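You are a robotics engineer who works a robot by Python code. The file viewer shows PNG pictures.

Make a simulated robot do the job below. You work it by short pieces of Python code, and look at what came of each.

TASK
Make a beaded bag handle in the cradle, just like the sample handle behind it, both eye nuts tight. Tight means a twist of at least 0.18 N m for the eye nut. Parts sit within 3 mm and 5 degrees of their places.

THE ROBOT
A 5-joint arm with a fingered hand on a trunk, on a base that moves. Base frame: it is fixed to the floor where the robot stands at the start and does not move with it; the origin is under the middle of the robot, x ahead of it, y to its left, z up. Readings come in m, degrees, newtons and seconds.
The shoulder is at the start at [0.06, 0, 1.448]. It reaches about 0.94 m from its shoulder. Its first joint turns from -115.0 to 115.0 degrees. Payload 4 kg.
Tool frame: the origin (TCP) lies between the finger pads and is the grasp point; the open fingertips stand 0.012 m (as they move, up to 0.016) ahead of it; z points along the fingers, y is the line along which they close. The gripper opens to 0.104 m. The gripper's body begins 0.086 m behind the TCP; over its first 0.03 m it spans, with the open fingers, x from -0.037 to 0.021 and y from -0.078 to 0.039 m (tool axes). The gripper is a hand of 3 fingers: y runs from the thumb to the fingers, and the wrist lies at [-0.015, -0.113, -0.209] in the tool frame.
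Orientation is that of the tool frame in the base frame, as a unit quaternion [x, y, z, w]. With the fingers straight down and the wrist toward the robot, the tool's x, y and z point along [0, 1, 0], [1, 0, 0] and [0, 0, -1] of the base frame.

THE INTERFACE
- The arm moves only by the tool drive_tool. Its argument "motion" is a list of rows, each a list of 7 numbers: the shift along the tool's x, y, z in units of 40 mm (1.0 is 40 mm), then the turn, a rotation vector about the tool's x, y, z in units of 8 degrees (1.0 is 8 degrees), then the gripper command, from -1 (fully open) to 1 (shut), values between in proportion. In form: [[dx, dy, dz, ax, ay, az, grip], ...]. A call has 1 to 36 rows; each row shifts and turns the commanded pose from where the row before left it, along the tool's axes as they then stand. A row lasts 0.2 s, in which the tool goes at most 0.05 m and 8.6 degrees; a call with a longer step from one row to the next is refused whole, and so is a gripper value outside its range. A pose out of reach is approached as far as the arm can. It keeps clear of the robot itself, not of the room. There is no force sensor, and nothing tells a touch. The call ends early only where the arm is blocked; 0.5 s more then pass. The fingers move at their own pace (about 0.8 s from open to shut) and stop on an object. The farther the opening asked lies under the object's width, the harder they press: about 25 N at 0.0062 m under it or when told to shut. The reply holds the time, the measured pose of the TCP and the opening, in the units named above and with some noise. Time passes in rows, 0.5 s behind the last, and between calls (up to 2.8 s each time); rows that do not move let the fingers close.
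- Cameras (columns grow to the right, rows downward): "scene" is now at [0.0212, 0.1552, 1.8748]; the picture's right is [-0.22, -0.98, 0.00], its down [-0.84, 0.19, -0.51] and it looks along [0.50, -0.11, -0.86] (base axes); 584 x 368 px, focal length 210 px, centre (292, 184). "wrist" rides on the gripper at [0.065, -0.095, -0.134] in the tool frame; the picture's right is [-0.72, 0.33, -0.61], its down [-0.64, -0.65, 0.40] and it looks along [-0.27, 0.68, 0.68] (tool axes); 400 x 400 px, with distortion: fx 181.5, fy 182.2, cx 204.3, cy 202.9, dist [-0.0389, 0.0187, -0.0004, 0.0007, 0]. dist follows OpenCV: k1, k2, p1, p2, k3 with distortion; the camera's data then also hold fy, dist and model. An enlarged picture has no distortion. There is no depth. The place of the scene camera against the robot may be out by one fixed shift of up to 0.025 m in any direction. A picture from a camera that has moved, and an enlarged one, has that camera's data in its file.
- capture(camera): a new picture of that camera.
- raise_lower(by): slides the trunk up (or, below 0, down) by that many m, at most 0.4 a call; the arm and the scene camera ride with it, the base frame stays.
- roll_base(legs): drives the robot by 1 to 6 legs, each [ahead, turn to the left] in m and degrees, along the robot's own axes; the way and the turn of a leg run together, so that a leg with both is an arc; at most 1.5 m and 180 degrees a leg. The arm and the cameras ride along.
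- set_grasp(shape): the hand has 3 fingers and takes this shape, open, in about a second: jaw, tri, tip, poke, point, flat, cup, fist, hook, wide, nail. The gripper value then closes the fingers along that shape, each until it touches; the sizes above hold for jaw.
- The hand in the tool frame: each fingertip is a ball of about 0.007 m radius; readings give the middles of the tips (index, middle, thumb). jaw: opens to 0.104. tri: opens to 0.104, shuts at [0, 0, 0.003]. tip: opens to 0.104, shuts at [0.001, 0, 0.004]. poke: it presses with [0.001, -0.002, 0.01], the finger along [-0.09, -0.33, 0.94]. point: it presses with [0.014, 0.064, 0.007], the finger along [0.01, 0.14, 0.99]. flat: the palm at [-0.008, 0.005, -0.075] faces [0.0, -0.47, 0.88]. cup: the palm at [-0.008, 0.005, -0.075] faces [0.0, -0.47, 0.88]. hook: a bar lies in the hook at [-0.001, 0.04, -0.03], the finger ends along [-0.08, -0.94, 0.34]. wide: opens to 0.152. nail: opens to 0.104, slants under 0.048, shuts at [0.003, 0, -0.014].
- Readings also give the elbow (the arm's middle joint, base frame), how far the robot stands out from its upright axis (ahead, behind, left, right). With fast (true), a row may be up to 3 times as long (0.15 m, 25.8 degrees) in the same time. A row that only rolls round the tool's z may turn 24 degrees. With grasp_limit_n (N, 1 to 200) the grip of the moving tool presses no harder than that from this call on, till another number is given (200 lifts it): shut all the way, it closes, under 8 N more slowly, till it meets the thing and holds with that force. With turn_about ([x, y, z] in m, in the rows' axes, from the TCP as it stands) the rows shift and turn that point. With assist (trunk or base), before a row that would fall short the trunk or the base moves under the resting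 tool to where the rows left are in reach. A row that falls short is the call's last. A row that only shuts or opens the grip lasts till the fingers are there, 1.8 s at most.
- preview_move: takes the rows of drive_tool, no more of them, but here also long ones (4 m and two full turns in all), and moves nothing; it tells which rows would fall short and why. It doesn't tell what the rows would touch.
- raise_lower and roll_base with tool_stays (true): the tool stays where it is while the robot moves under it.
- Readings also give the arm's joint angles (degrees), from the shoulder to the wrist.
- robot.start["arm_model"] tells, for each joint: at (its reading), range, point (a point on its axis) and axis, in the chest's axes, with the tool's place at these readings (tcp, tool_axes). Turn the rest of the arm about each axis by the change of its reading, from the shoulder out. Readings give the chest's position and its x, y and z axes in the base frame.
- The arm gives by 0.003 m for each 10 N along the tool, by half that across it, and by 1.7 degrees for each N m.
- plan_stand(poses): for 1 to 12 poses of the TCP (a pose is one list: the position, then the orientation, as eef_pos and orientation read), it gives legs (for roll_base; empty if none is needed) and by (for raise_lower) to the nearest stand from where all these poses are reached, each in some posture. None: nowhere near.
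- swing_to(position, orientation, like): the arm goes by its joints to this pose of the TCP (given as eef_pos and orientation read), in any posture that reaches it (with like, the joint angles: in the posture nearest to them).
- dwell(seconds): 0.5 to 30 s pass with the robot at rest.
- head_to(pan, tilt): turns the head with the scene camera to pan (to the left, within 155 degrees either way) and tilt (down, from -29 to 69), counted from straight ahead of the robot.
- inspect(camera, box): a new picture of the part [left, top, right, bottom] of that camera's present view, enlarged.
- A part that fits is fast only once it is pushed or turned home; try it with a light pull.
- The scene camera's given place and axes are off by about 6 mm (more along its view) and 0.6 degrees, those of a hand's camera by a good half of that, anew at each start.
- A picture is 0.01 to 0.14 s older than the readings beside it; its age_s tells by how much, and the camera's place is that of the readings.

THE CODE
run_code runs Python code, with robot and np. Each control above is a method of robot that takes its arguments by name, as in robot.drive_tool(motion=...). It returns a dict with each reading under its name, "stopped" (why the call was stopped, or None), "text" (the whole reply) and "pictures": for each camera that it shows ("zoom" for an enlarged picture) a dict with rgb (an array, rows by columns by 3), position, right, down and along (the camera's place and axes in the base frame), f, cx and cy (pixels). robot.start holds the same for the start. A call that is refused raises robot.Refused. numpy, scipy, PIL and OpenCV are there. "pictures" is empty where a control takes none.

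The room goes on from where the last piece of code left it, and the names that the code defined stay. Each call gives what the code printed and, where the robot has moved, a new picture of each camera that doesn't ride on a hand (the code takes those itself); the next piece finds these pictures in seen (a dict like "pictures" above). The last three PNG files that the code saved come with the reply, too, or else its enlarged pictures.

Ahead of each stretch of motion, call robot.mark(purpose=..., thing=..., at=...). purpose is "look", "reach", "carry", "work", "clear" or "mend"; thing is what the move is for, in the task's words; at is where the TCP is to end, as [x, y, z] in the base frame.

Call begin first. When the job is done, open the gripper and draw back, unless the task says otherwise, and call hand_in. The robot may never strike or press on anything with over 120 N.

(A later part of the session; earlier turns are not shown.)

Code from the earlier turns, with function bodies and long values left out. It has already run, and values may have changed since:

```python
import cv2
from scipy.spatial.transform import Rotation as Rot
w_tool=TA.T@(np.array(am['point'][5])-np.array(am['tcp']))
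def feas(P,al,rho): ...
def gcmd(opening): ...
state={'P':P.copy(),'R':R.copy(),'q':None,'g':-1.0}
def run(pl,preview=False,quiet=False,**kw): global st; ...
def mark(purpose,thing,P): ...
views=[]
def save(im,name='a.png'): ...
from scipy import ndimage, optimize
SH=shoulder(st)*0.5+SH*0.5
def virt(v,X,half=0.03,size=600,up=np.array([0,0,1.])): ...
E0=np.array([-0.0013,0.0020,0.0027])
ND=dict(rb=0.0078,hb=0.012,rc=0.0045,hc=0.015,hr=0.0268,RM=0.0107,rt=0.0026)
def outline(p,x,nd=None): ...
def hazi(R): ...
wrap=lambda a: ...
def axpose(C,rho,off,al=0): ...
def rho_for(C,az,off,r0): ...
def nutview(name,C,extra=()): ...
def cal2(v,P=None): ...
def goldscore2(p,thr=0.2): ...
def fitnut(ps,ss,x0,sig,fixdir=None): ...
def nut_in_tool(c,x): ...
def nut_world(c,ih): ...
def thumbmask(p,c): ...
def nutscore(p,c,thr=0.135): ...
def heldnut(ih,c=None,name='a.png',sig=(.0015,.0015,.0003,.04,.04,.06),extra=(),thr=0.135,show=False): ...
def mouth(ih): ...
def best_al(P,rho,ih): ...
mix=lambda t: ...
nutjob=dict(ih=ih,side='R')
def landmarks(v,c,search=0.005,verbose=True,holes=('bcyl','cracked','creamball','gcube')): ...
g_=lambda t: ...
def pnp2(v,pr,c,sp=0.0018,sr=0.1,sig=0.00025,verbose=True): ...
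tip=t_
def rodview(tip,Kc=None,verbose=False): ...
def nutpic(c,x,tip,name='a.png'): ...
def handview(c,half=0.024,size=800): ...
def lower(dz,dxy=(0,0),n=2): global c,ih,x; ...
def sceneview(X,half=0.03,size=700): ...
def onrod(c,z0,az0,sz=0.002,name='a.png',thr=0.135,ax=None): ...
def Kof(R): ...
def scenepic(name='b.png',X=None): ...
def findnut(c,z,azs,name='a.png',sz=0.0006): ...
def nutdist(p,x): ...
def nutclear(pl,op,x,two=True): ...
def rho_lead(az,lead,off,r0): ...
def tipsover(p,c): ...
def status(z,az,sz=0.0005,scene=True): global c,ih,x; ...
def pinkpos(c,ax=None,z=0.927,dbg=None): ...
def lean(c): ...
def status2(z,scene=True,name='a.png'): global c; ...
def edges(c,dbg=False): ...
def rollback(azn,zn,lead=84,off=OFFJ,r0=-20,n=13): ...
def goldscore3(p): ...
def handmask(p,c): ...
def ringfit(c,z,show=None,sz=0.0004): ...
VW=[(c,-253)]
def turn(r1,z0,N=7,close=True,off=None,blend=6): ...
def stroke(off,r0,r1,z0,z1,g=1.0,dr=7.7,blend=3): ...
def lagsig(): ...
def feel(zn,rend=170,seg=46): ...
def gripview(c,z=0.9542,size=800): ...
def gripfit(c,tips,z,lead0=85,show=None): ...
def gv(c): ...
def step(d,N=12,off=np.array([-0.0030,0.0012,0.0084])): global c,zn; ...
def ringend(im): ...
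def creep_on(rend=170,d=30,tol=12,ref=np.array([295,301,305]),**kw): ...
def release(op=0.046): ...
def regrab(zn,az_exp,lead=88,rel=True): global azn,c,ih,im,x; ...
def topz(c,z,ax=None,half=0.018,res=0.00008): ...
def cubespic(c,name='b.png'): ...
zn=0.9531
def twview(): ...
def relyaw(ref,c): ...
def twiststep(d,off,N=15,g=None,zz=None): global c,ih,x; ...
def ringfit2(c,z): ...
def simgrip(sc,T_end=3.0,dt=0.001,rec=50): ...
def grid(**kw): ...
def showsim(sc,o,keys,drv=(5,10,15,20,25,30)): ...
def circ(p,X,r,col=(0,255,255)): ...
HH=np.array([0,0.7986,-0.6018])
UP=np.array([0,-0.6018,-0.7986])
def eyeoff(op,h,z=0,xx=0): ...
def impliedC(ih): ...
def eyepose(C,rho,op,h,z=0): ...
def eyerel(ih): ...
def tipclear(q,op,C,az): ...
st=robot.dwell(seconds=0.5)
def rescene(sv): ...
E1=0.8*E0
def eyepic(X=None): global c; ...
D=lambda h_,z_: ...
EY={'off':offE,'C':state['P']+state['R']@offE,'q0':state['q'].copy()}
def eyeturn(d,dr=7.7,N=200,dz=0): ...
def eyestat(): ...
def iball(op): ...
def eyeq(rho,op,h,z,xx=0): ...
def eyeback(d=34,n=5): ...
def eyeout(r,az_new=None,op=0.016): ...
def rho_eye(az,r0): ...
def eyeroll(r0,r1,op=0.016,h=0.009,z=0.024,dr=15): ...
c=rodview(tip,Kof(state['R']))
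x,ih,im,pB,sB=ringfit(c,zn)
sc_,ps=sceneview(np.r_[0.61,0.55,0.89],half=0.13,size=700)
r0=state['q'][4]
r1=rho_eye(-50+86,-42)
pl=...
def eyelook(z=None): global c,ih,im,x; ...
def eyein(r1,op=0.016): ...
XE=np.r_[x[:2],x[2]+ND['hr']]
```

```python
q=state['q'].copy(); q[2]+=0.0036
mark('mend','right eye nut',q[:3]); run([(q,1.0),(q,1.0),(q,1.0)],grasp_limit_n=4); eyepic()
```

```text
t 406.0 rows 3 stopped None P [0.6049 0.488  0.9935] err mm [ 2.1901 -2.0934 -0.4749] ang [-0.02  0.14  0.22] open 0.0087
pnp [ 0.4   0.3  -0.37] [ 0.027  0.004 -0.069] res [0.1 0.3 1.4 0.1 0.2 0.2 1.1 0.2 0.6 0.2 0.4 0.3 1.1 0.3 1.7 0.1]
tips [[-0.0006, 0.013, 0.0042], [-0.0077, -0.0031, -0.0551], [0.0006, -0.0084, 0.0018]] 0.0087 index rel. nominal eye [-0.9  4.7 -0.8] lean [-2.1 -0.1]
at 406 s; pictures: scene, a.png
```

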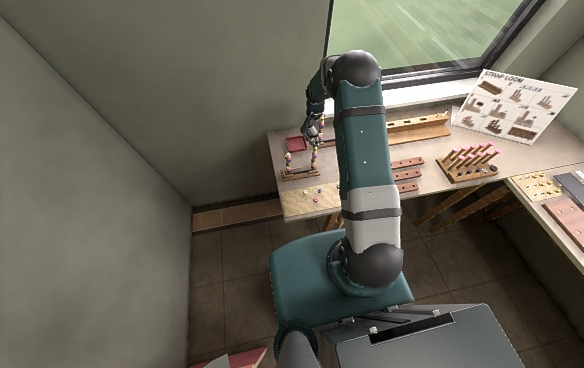

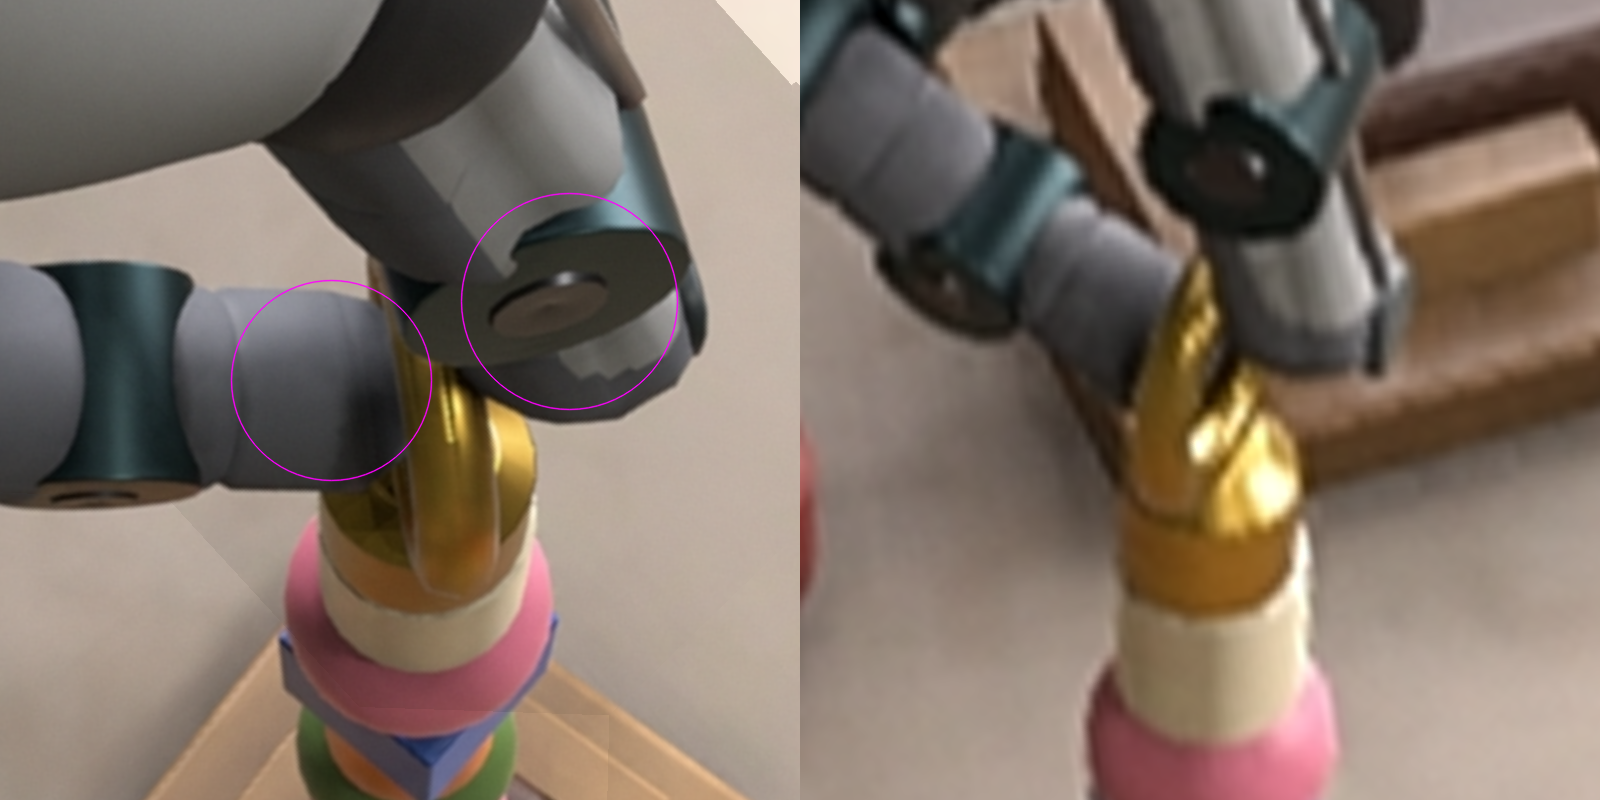

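```python
for i in range(-5,0): print(i,views[i]['name'],views[i]['cmd'][0].round(4),views[i]['meas'][0].round(4))
sv=views[-3]; p=virt(rescene(sv),XE+[0,0,0.002],half=0.028,size=900)
xr=np.r_[XE[:2],XE[2]-ND['hr'],0,0,np.radians(-44.9)]
s=goldscore3(p); xs,q_=fitnut([virt(rescene(sv),XE+[0,0,0.002],half=0.028,size=300)],[cv2.resize(s,(300,300),interpolation=cv2.INTER_AREA)],xr,(.002,.002,.0001,.001,.001,.05)); print((xs-xr)[:3]*1000,np.degrees(xs[5]),q_)
R_=sv['cmd'][1]; Xi=xs[:3]+[0,0,ND['hr']]+R_@(np.array([0.0004,0,0])+0.0107*HH+0.0027*UP); Xt=Xi+R_@(np.array([-0.0003,-0.0162,0.003])-np.array([-0.0001,0.015,0.0043]))
im0=p['rgb'].copy(); p['rgb']=np.ascontiguousarray(outline(p,xs)); circ(p,Xi,0.007,(255,0,255)); circ(p,Xt,0.007,(255,0,255))
save(np.hstack([im0,p['rgb']]),'a.png')
```

```text
-5 s [0.6075 0.495  0.9905] [0.6106 0.4922 0.9888]
-4 s [0.605  0.493  1.0196] [0.6074 0.4921 1.0187]
-3 s [0.6062 0.4937 0.9986] [0.6094 0.4911 0.9975]
-2 s [0.6027 0.4901 0.9904] [0.6062 0.4879 0.9899]
-1 s [0.6027 0.4901 0.994 ] [0.6049 0.488  0.9935]
[ 1.6793 -0.1516 -0.0175] -41.09932647963559 0.5407898967633367
at 406 s; pictures: a.png
```

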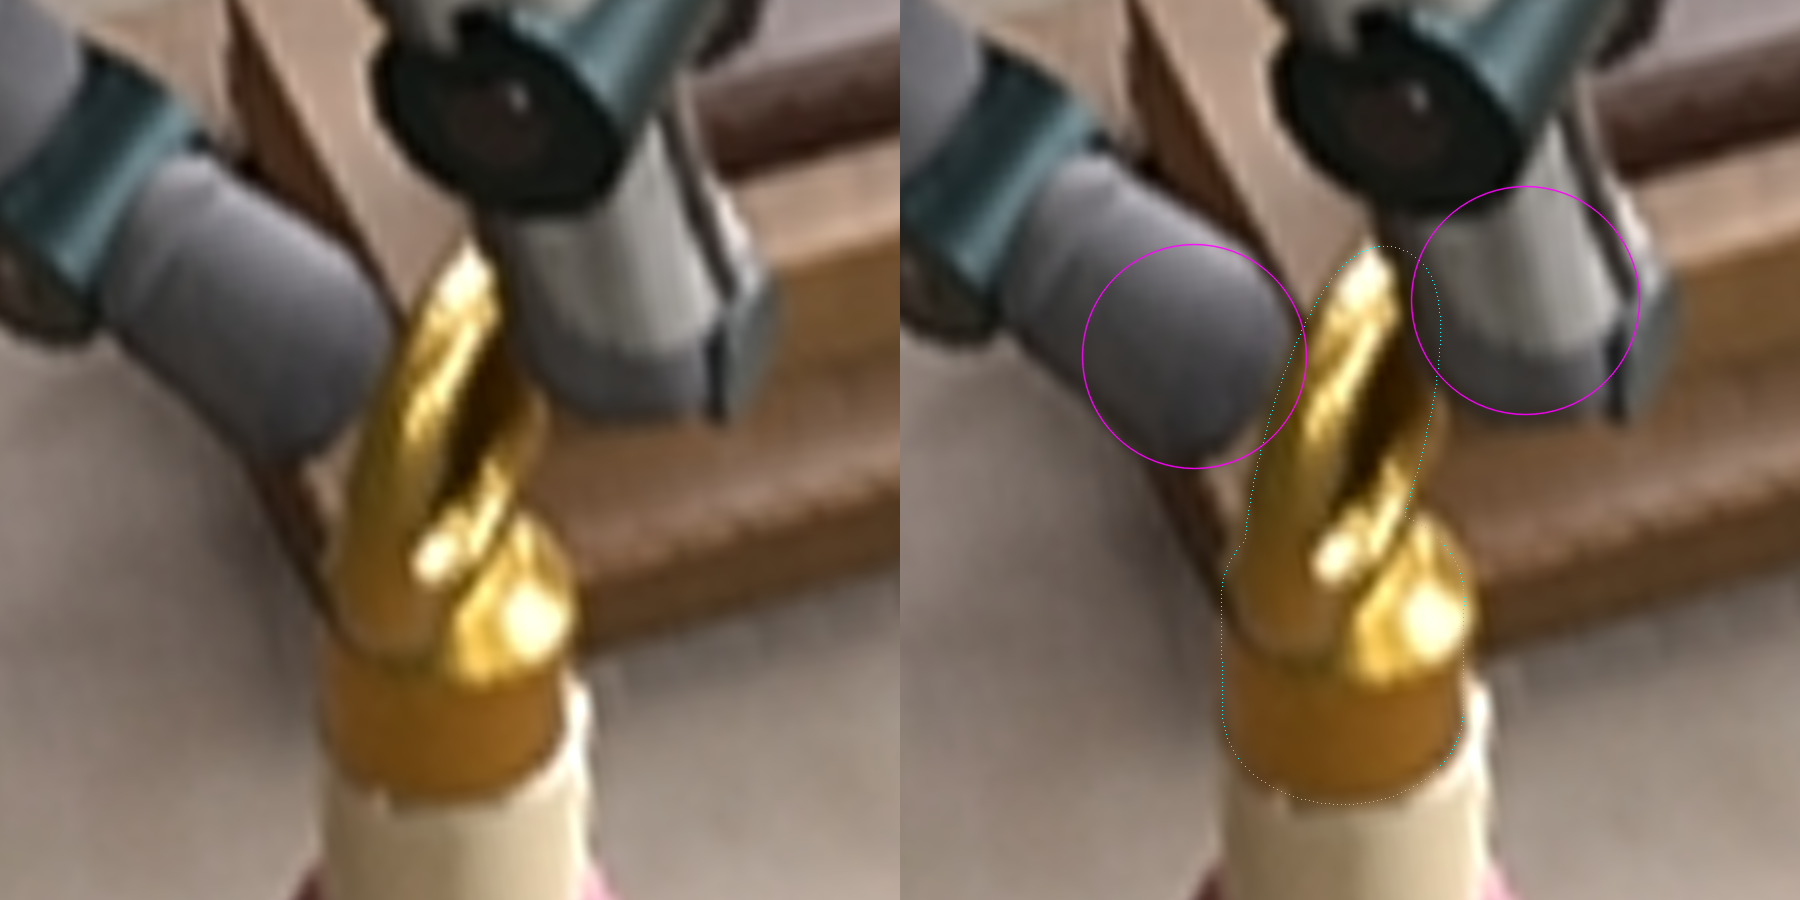

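```python
q=state['q'].copy(); q[2]+=0.0018
mark('mend','right eye nut',q[:3]); run([(q,1.0),(q,1.0)],grasp_limit_n=4); eyepic()
```

```text
t 406.7 rows 2 stopped None P [0.6044 0.4876 0.9946] err mm [ 1.6339 -2.53   -1.1749] ang [-0.01  0.21  0.1 ] open 0.0089
pnp [ 0.2   0.46 -0.28] [ 0.03   0.012 -0.108] res [0.2 0.3 1.5 0.  0.2 0.1 1.  0.3 1.  0.2 0.5 0.3 1.1 0.2 1.2 0.1]
tips [[0.0011, 0.0114, 0.0034], [-0.0077, -0.0031, -0.0551], [0.0014, -0.0078, 0.002]] 0.0089 index rel. nominal eye [1.1 3.5 2.5] lean [-1.1  0.2]
at 407 s; pictures: scene, a.png
```

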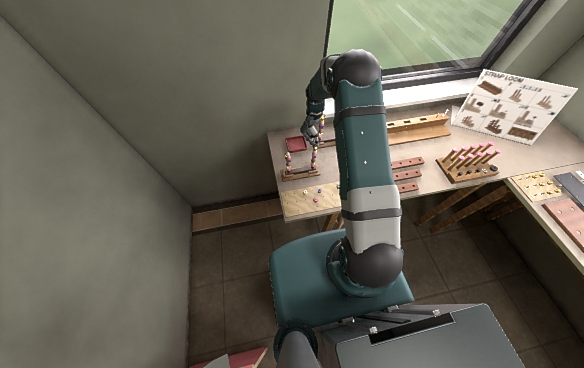

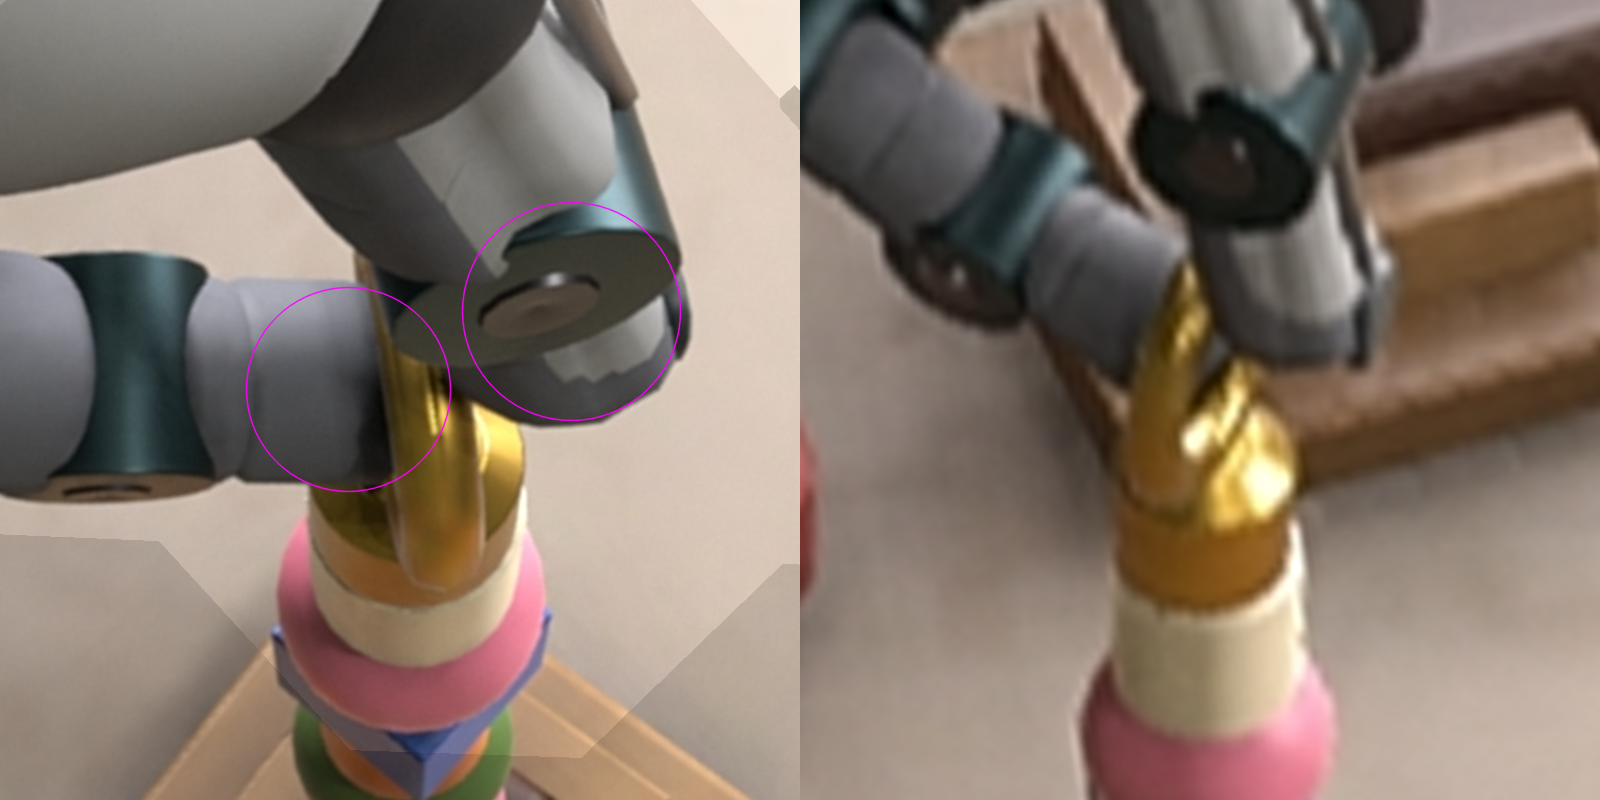

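```python
q=state['q'].copy(); pl=[(q-[0,0,0.001*i,0,0],1.0) for i in (1,2,3,3)]
mark('reach','right eye nut',pl[-1][0][:3]); run(pl,grasp_limit_n=7); eyepic()
```

```text
t 407.7 rows 4 stopped None P [0.6048 0.4876 0.992 ] err mm [ 2.0803 -2.5032 -0.7749] ang [-0.01  0.21  0.1 ] open 0.0058
pnp [ 0.33  0.45 -0.22] [ 0.039  0.004 -0.056] res [0.1 0.3 1.4 0.1 0.2 0.2 1.1 0.3 0.4 0.2 0.4 0.3 1.  0.2 1.2 0.1]
tips [[0.0005, 0.0099, 0.0029], [-0.0082, -0.003, -0.0538], [-0.0004, -0.0063, 0.0017]] 0.0058 index rel. nominal eye [0.3 2.9 1. ] lean [1.1 0.7]
at 408 s; pictures: scene, a.png
```

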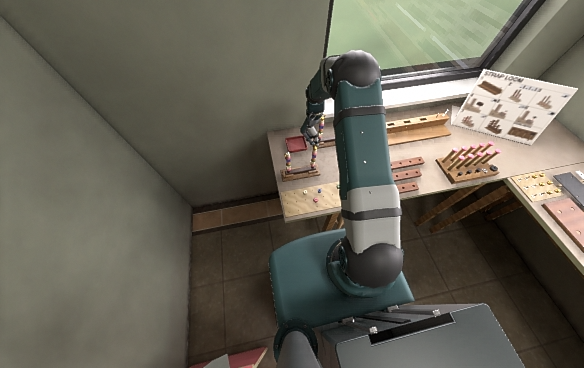

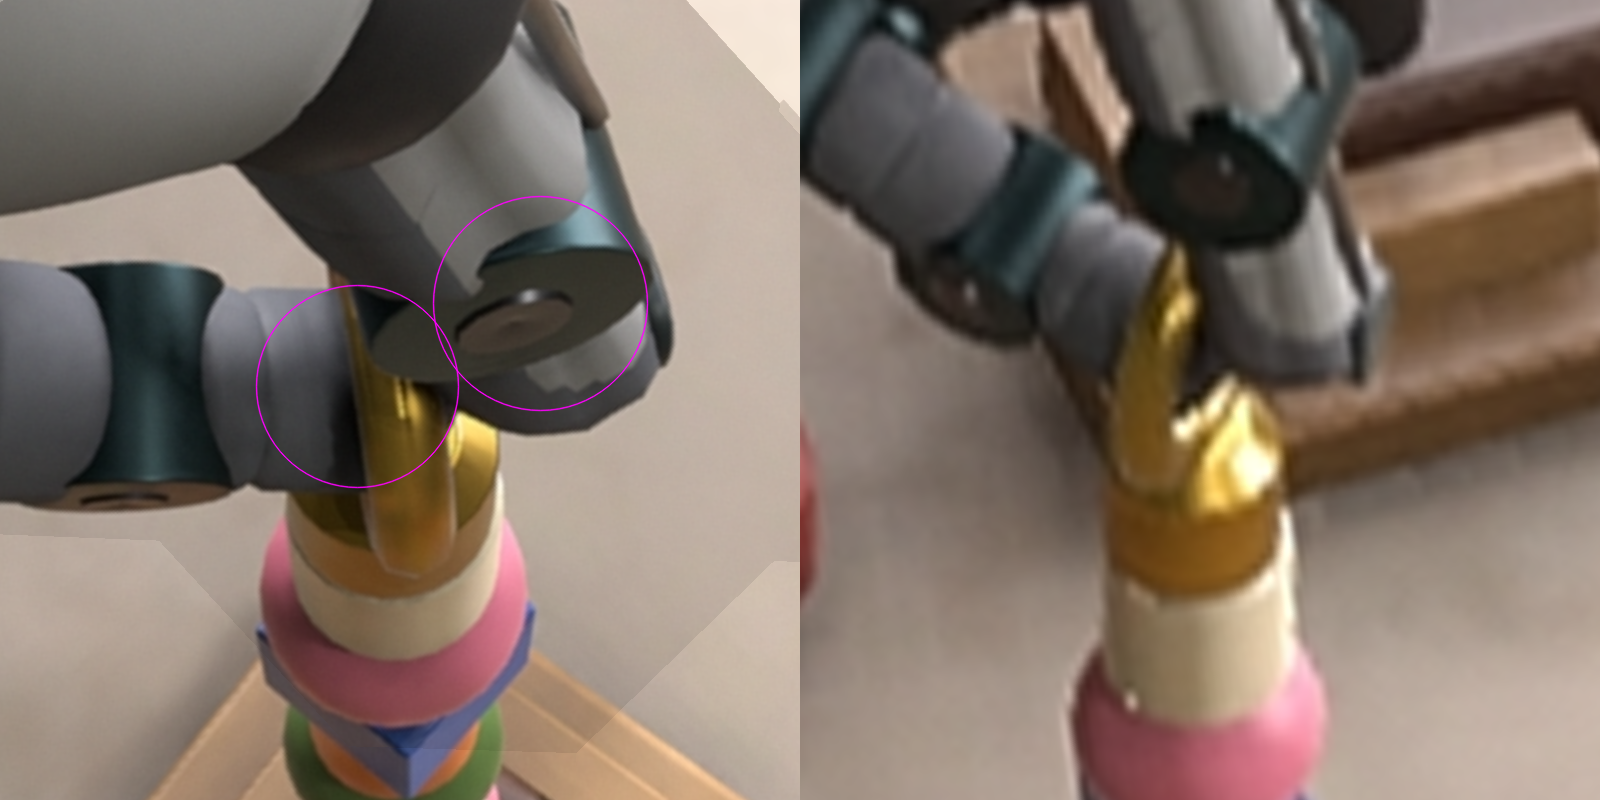

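```python
def eyeturn(d,off1=None,dr=7.7,N=200,n=None):
    r0=state['q'][4]; n=n or int(np.ceil(abs(d)/dr)); off0=EY['off'].copy(); off1=off0 if off1 is None else off1; pl=[]
    W=lambda r:(lambda qq:qq[:3]+feas(qq[:3],0,r)@w_tool)(axpose(EY['C'],r,off1,0))
    def pose(r,s):
        t=W(r+np.sign(d))-W(r); t/=np.linalg.norm(t); return axpose(EY['C'],r,off0+(off1-off0)*s,0)+np.array([0.0003*np.tanh(3*t[0]),0.0007*np.tanh(3*t[1]),0,0,0])
    pl=[(pose(r0+d*i/n,i/n),1.0) for i in range(1,n+1)]; EY['off']=off1.copy()
    mark('work',('right' if nutjob['side']=='R' else 'left')+' eye nut',pl[-1][0][:3]); run(pl,grasp_limit_n=N)
EY['off']=state['R'].T@(EY['C']-state['P']); print(EY['off']*1000)
eyeturn(18,EY['deep']+np.array([-0.002,0.0012,0.0012]),n=6); eyestat()
```

```text
[0.11   9.9029 7.4564]
t 409.4 rows 6 stopped None P [0.6015 0.4849 0.986 ] err mm [ 1.6949 -3.3529 -2.0351] ang [0.11 0.39 0.13] open 0.0055
pnp [ 0.09 -0.46 -0.46] [-0.01   0.02  -0.001] res [0.1 0.3 1.5 0.2 0.3 0.2 1.  0.1 1.6 0.2 0.4 2.7 0.9 1.1 0.2 0.1]
tips [[0.0026, 0.0038, 0.0022], [-0.0078, -0.0041, -0.0548], [-0.0032, 0.0017, -0.0005]] 0.0055 index rel. nominal eye [-0.3 -5.5 -0.1] lean [ 2.7 -0.9]
rho -27.5 cmd az 21.2 twist cam 0.46 0.49 (n 10 10) meas 0.32 roll joint -0.57
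at 409 s; pictures: scene, a.png
```

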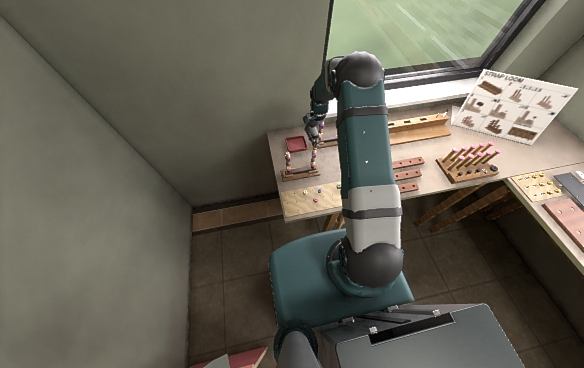

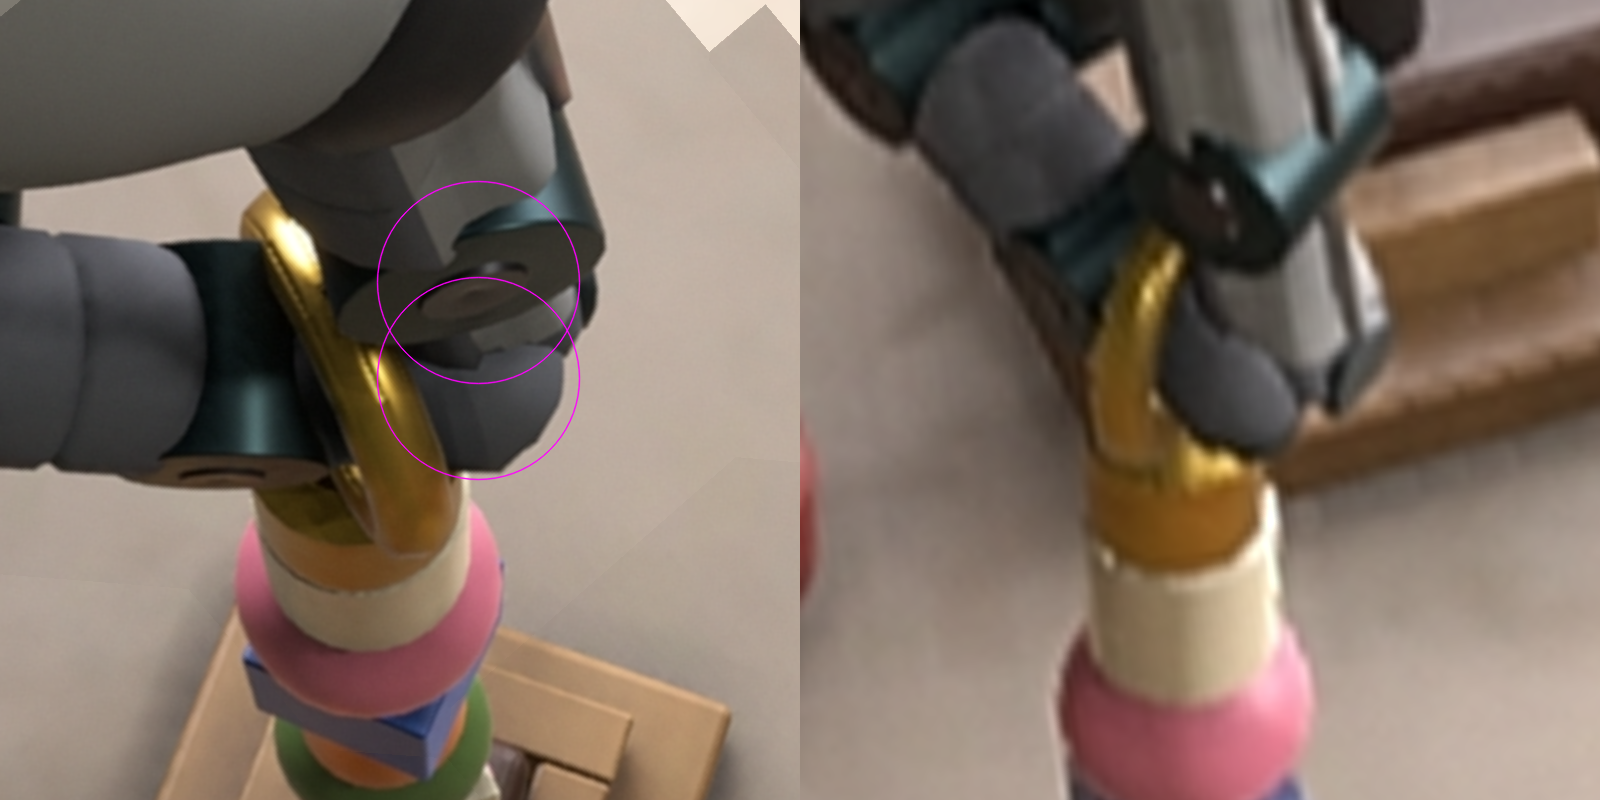

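```python
eyeturn(16,EY['off']+0.002*HH+np.array([0.0006,0,0]),n=3); eyestat()
```

```text
t 410.7 rows 3 stopped None P [0.5981 0.4882 0.986 ] err mm [ 1.1976 -1.0741 -2.0351] ang [-0.02  0.05  0.1 ] open 0.0048
pnp [ 0.23 -0.32 -1.04] [ 0.019 -0.038 -0.072] res [0.1 0.1 1.5 0.2 0.3 0.1 1.1 0.1 1.6 0.3 2.7 2.8 1.3 2.6 0.3 0.1]
tips [[0.003, 0.0001, 0.0004], [-0.0085, -0.0017, -0.0588], [-0.005, 0.0046, -0.003]] 0.0048 index rel. nominal eye [ 0.2 -8.8  2.9] lean [ 3.5 -0.3]
rho -11.5 cmd az 4.1 twist cam 0.22 0.24 (n 9 9) meas 0.09 roll joint -0.37
at 411 s; pictures: scene, a.png
```

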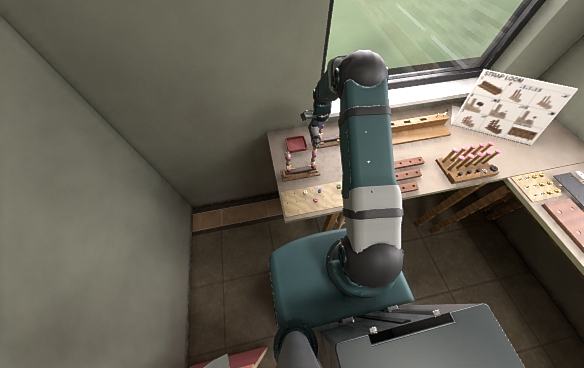

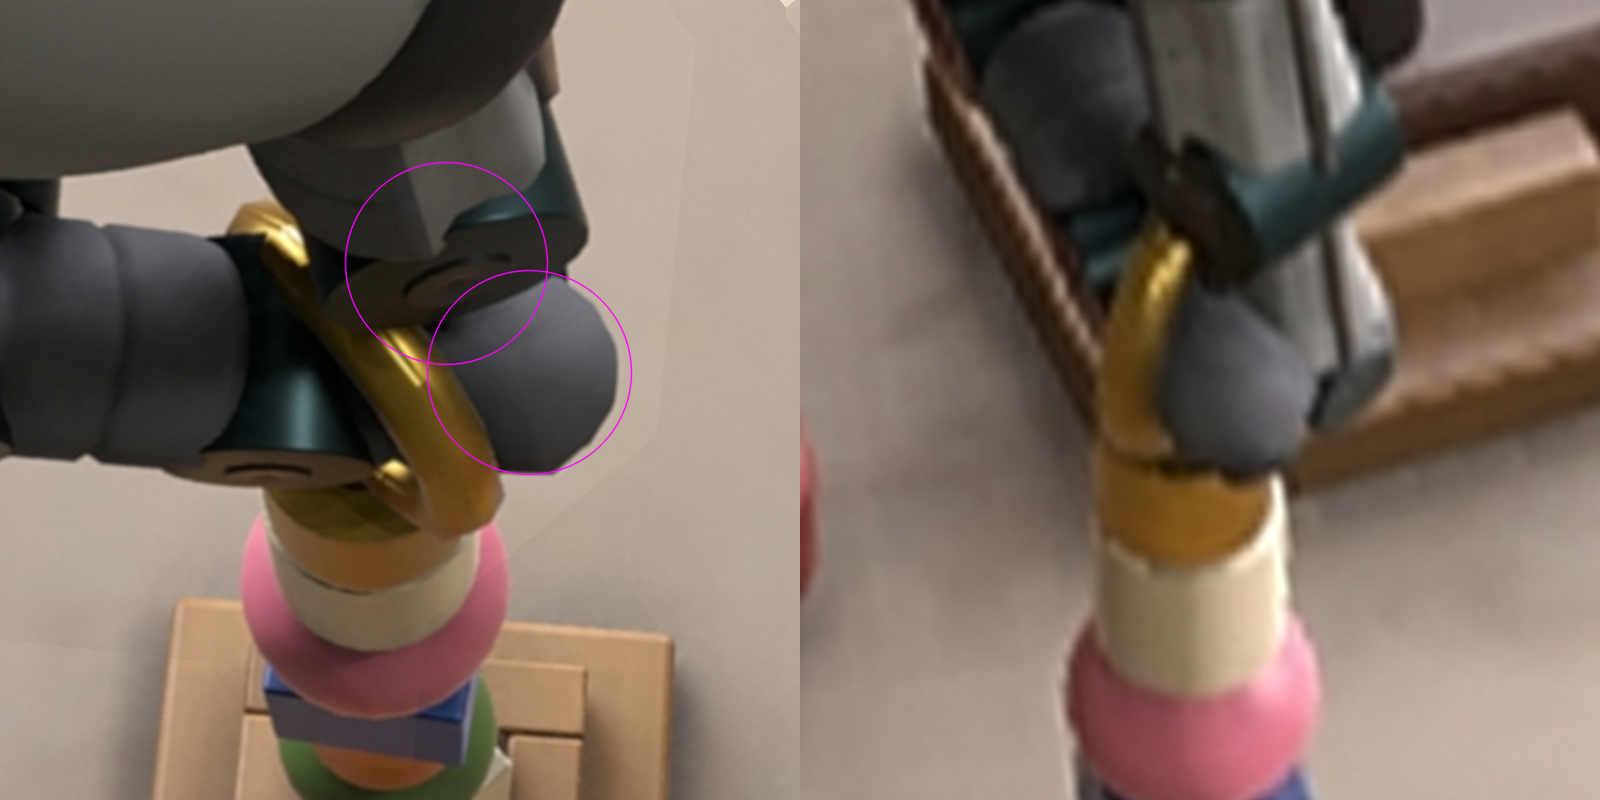

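```python
eyeturn(12,EY['off']+0.0018*HH+0.0015*UP,n=3); eyestat()
```

```text
t 411.8 rows 3 stopped None P [0.597  0.4888 0.9849] err mm [ 2.1992 -2.5646 -1.6351] ang [-0.05  0.15  0.47] open 0.0039
pnp [-0.11 -0.19 -0.84] [ 0.023 -0.019 -0.014] res [0.  0.2 1.5 0.2 0.3 0.2 0.9 0.1 0.1 2.7 1.9 2.1 2.6 0.2]
tips [[0.0037, -0.0056, -0.0032], [-0.0082, -0.0009, -0.059], [-0.0038, 0.0092, -0.0036]] 0.0039 index rel. nominal eye [  0.6 -12.8   8. ] lean [ 4.6 -1. ]
rho 0.5 cmd az -8.5 twist cam 0.57 0.59 (n 8 8) meas 0.42 roll joint -0.67
at 412 s; pictures: scene, a.png
```

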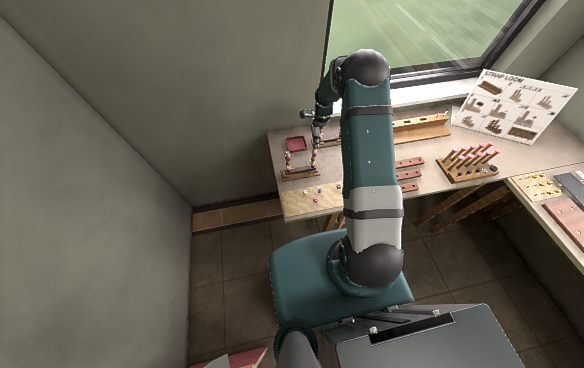

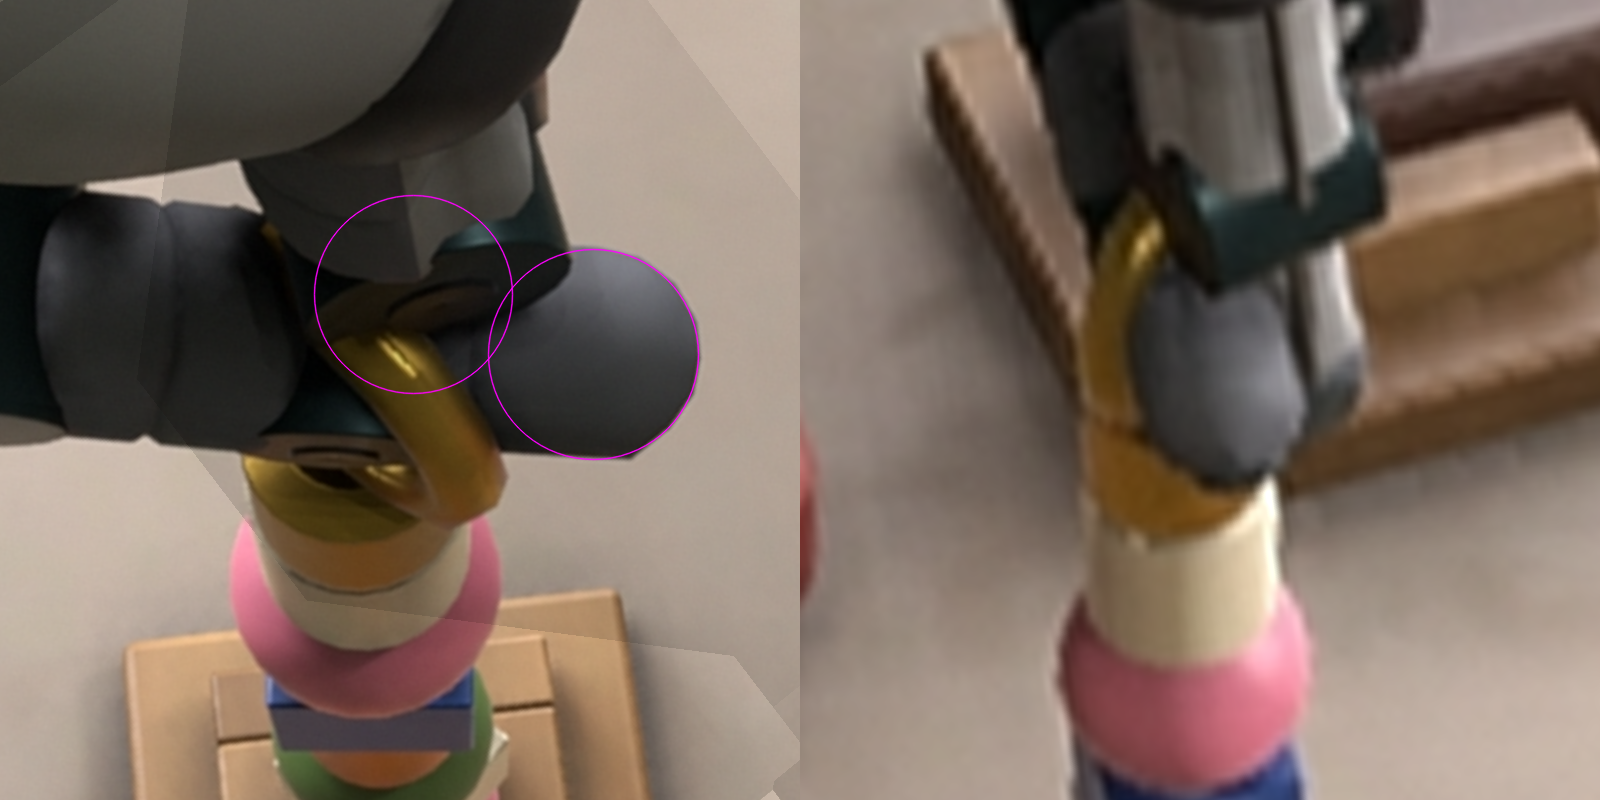

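```python
eyeturn(12,EY['off']+state['R'].T@np.array([0.0024,0.0018,0.0040]),n=4,N=14); eyestat()
```

```text
t 413.0 rows 4 stopped None P [0.5936 0.4893 0.9816] err mm [ 1.3483 -3.0795 -0.9351] ang [-0.01  0.04  0.53] open 0.0016
pnp [-0.52 -0.47 -0.56] [-0.01  -0.007 -0.039] res [0.2 0.2 1.4 0.2 0.1 1.1 2.4 1.6 1.5 2.6]
tips [[0.0038, -0.0034, -0.0005], [-0.0082, -0.0009, -0.059], [-0.0037, 0.0084, -0.0032]] 0.0016 index rel. nominal eye [ -2.1 -15.1   1.1] lean [ 1.5 -1.9]
rho 12.5 cmd az -21.2 twist cam 0.64 0.65 (n 4 4) meas 0.51 roll joint -0.77
at 413 s; pictures: scene, a.png
```

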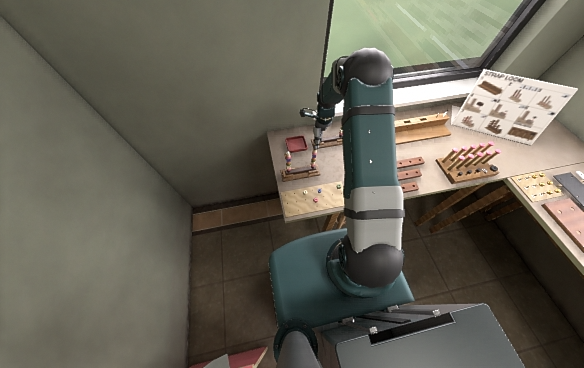

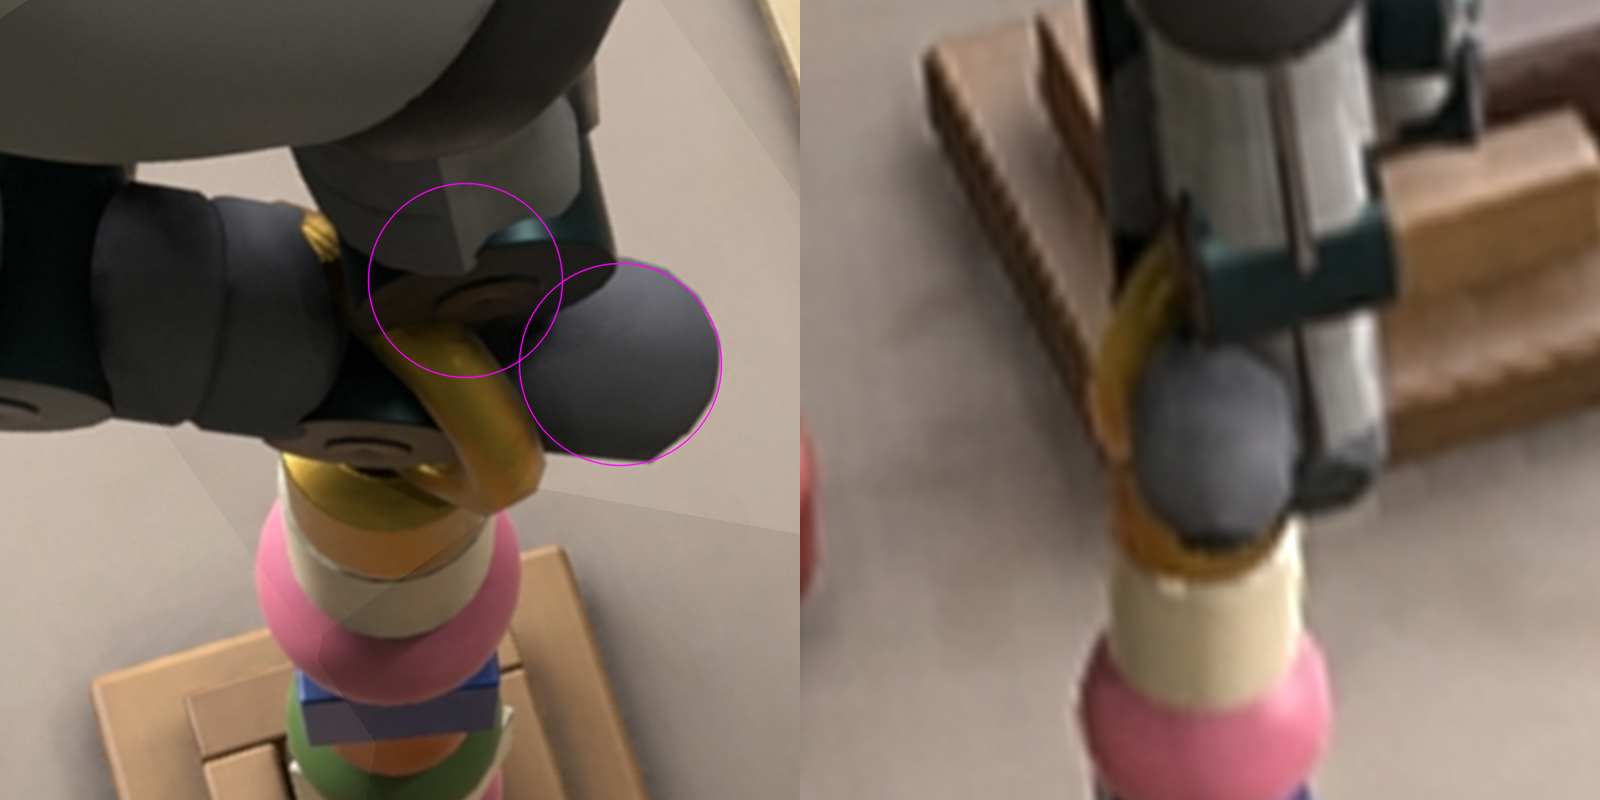

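```python
eyeturn(20,EY['off']+state['R'].T@np.array([0.0,-0.0008,0.0006]),n=4,N=14); eyestat()
```

```text
t 414.4 rows 4 stopped None P [0.5958 0.4944 0.9799] err mm [ 2.3107 -3.4541 -2.0351] ang [0.13 0.22 0.22] open 0.0013
pnp [ 0.11 -0.   -0.09] [ 0.002 -0.001 -0.02 ] res [0.1 0.  1.4 0.4 1.2 2.3 1.3 2.8]
tips [[0.0038, -0.0034, -0.0005], [-0.0082, -0.0009, -0.059], [-0.0037, 0.0084, -0.0032]] 0.0013 index rel. nominal eye [ -0.3 -14.4   0.6] lean [ 3.2 -0.9]
rho 32.5 cmd az -41.6 twist cam 0.31 0.36 (n 4 3) meas 0.18 roll joint -0.57
at 414 s; pictures: scene, a.png
```

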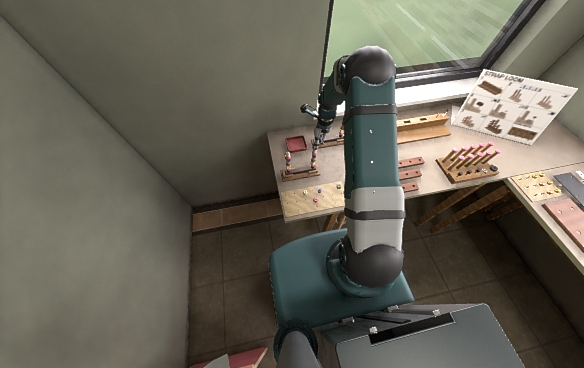

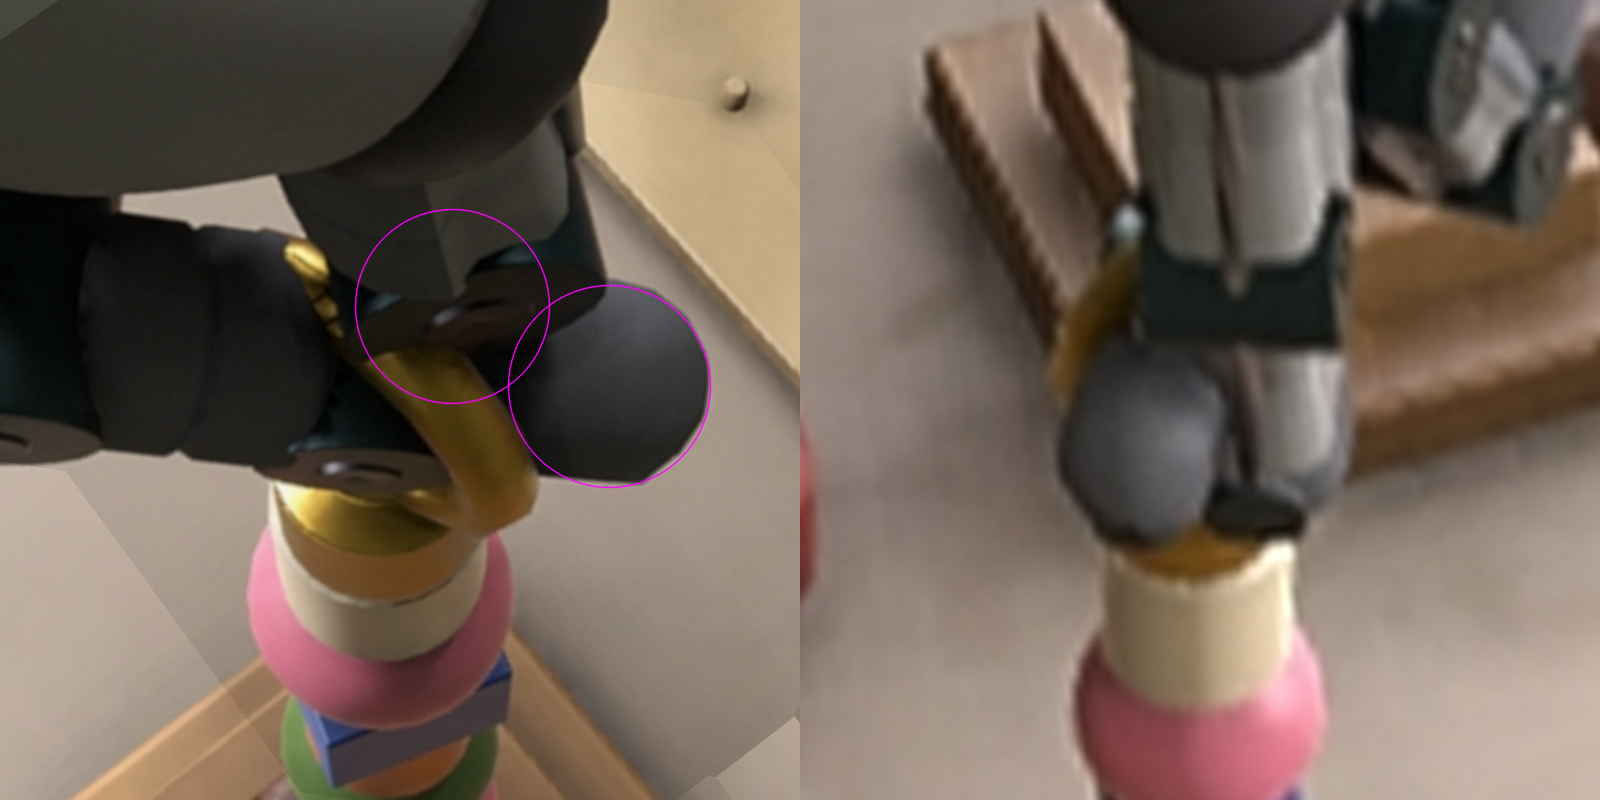

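```python
eyeturn(30,EY['off']+state['R'].T@np.array([0.0012,0.0002,0.0]),N=14); eyestat()
```

```text
t 416.0 rows 4 stopped None P [0.5986 0.5024 0.9803] err mm [ 1.814  -1.7809 -1.6351] ang [0.06 0.52 0.49] open 0.0013
pnp [ 0.53 -0.11 -0.02] [ 0.003 -0.021  0.031] res [1.8 1.2 0.  0.4 1.8 0.5]
tips [[0.0038, -0.0034, -0.0005], [-0.0082, -0.0009, -0.059], [-0.0037, 0.0084, -0.0032]] 0.0013 index rel. nominal eye [ -0.2 -15.9   0.8] lean [ 2.7 -0.4]
rho 62.5 cmd az -71.6 twist cam 0.08 0.07 (n 3 3) meas 0.13 roll joint -0.57
at 416 s; pictures: scene, a.png
```

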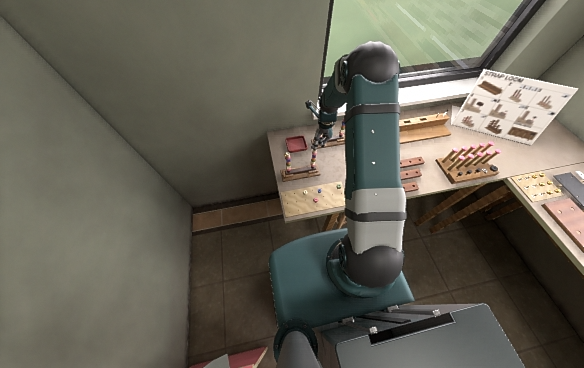

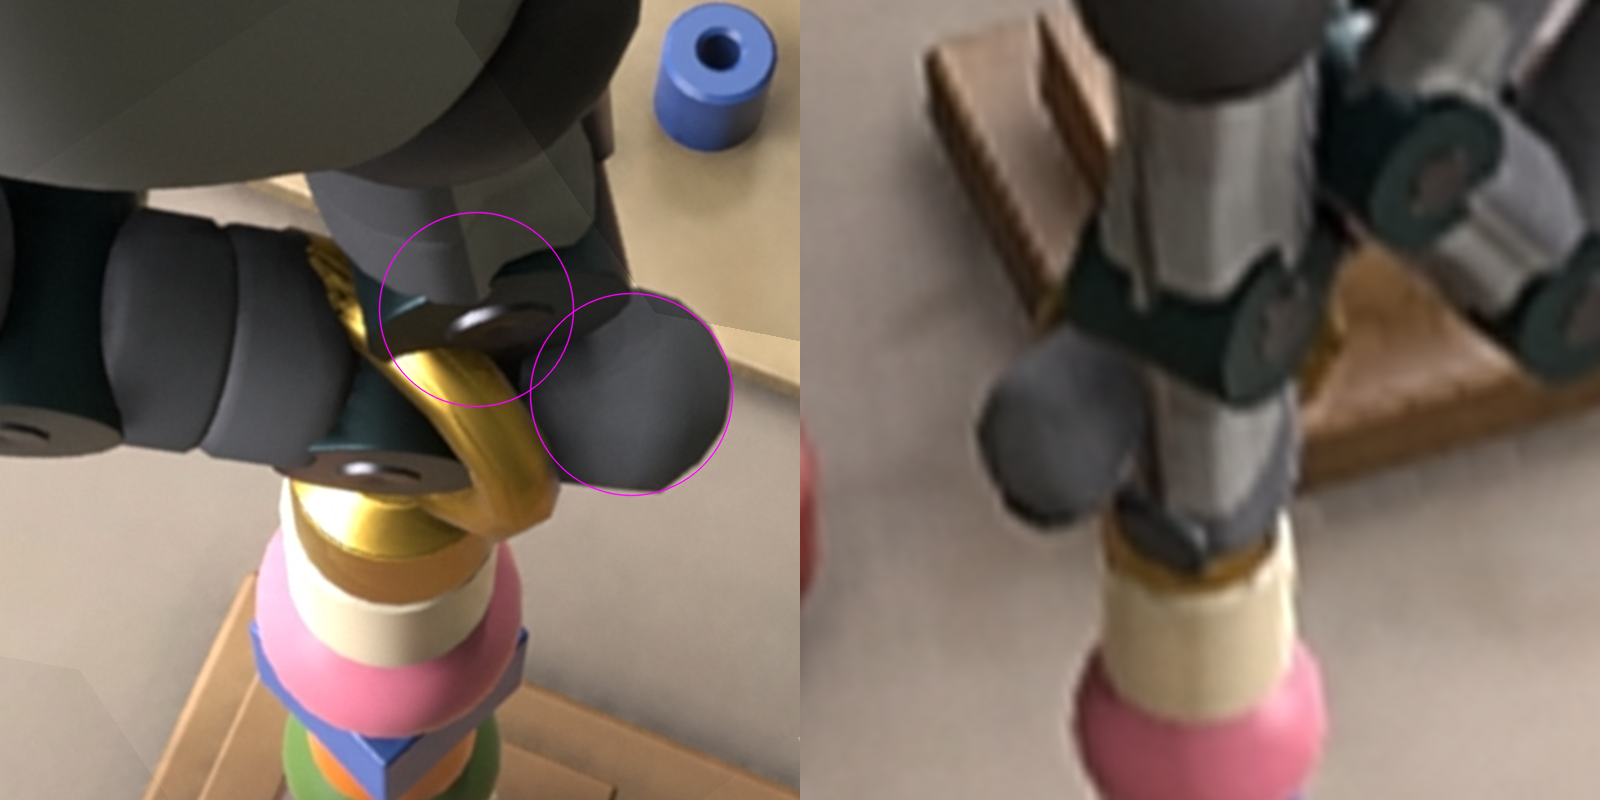

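```python
def rolllag(w):
    Pc,Rc=w['cmd']; Pt,Rt=w['tool']; Pt=Pt+Rt@E0; Pc=Pc+Kof(Rc)
    rv=np.degrees(Rot.from_matrix(Rt@Rc.T).as_rotvec()); az=lambda P_,R_:np.degrees(np.arctan2(*((P_+R_@w_tool)[:2]-SH[:2])[::-1]))
    da=az(Pt,Rt)-az(Pc,Rc); Rm=w['meas'][1]; rm=np.degrees(Rot.from_matrix(Rm@Rc.T).as_rotvec())
    return np.round([hazi(Rc),rv[0],rv[1],rv[2],da,rv[2]-da,rm[2]],2)
print('az, rx, ry, rz, d az1, roll lag, rz by reading')
for pr_ in VW:
    for w in pr_:
        if isinstance(w,dict): print(rolllag(w))
for nm in ('cref','c1','T1','T2','T0'): print(nm,rolllag(globals()[nm]))
print('now',rolllag(c),rolllag(twview()))
```

```text
az, rx, ry, rz, d az1, roll lag, rz by reading
[13.    0.07  0.41 -0.07  0.23 -0.3  -0.1 ]
[-175.39   -0.06    0.48    0.22    0.24   -0.02    0.15]
[4.13 0.1  0.37 0.19 0.17 0.02 0.13]
[-175.39   -0.22    0.19    0.16    0.32   -0.16    0.18]
[13.37  0.11  0.29  0.26  0.12  0.14  0.18]
[-175.39   -0.21    0.4     0.14    0.15   -0.02    0.22]
[ 8.9   0.03  0.23 -0.06 -0.03 -0.02 -0.17]
[-175.26   -0.09    0.25    0.01    0.05   -0.04   -0.02]
[13.61  0.22  0.3   0.16 -0.16  0.32  0.22]
[-175.28   -0.01    0.1     0.     -0.06    0.07   -0.17]
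[ 8.52  0.1   0.14  0.35 -0.1   0.45  0.33]
cref [59.8   0.08  0.04 -0.11 -0.1  -0.01 -0.1 ]
c1 [59.86 -0.    0.12 -0.11 -0.05 -0.07 -0.13]
T1 [-106.5    -0.05   -0.12   -0.07   -0.09    0.02    0.06]
T2 [-118.     -0.09    0.07    0.25    0.      0.25    0.32]
T0 [-85.55   0.    -0.12   0.11  -0.05   0.16   0.11]
now [-71.6    0.03   0.39   0.35  -0.03   0.38   0.49] [-71.6    0.     0.38   0.35  -0.01   0.35   0.49]
at 416 s; pictures: 3470_zoom.png, 3471_zoom.png, 3472_zoom.png
```

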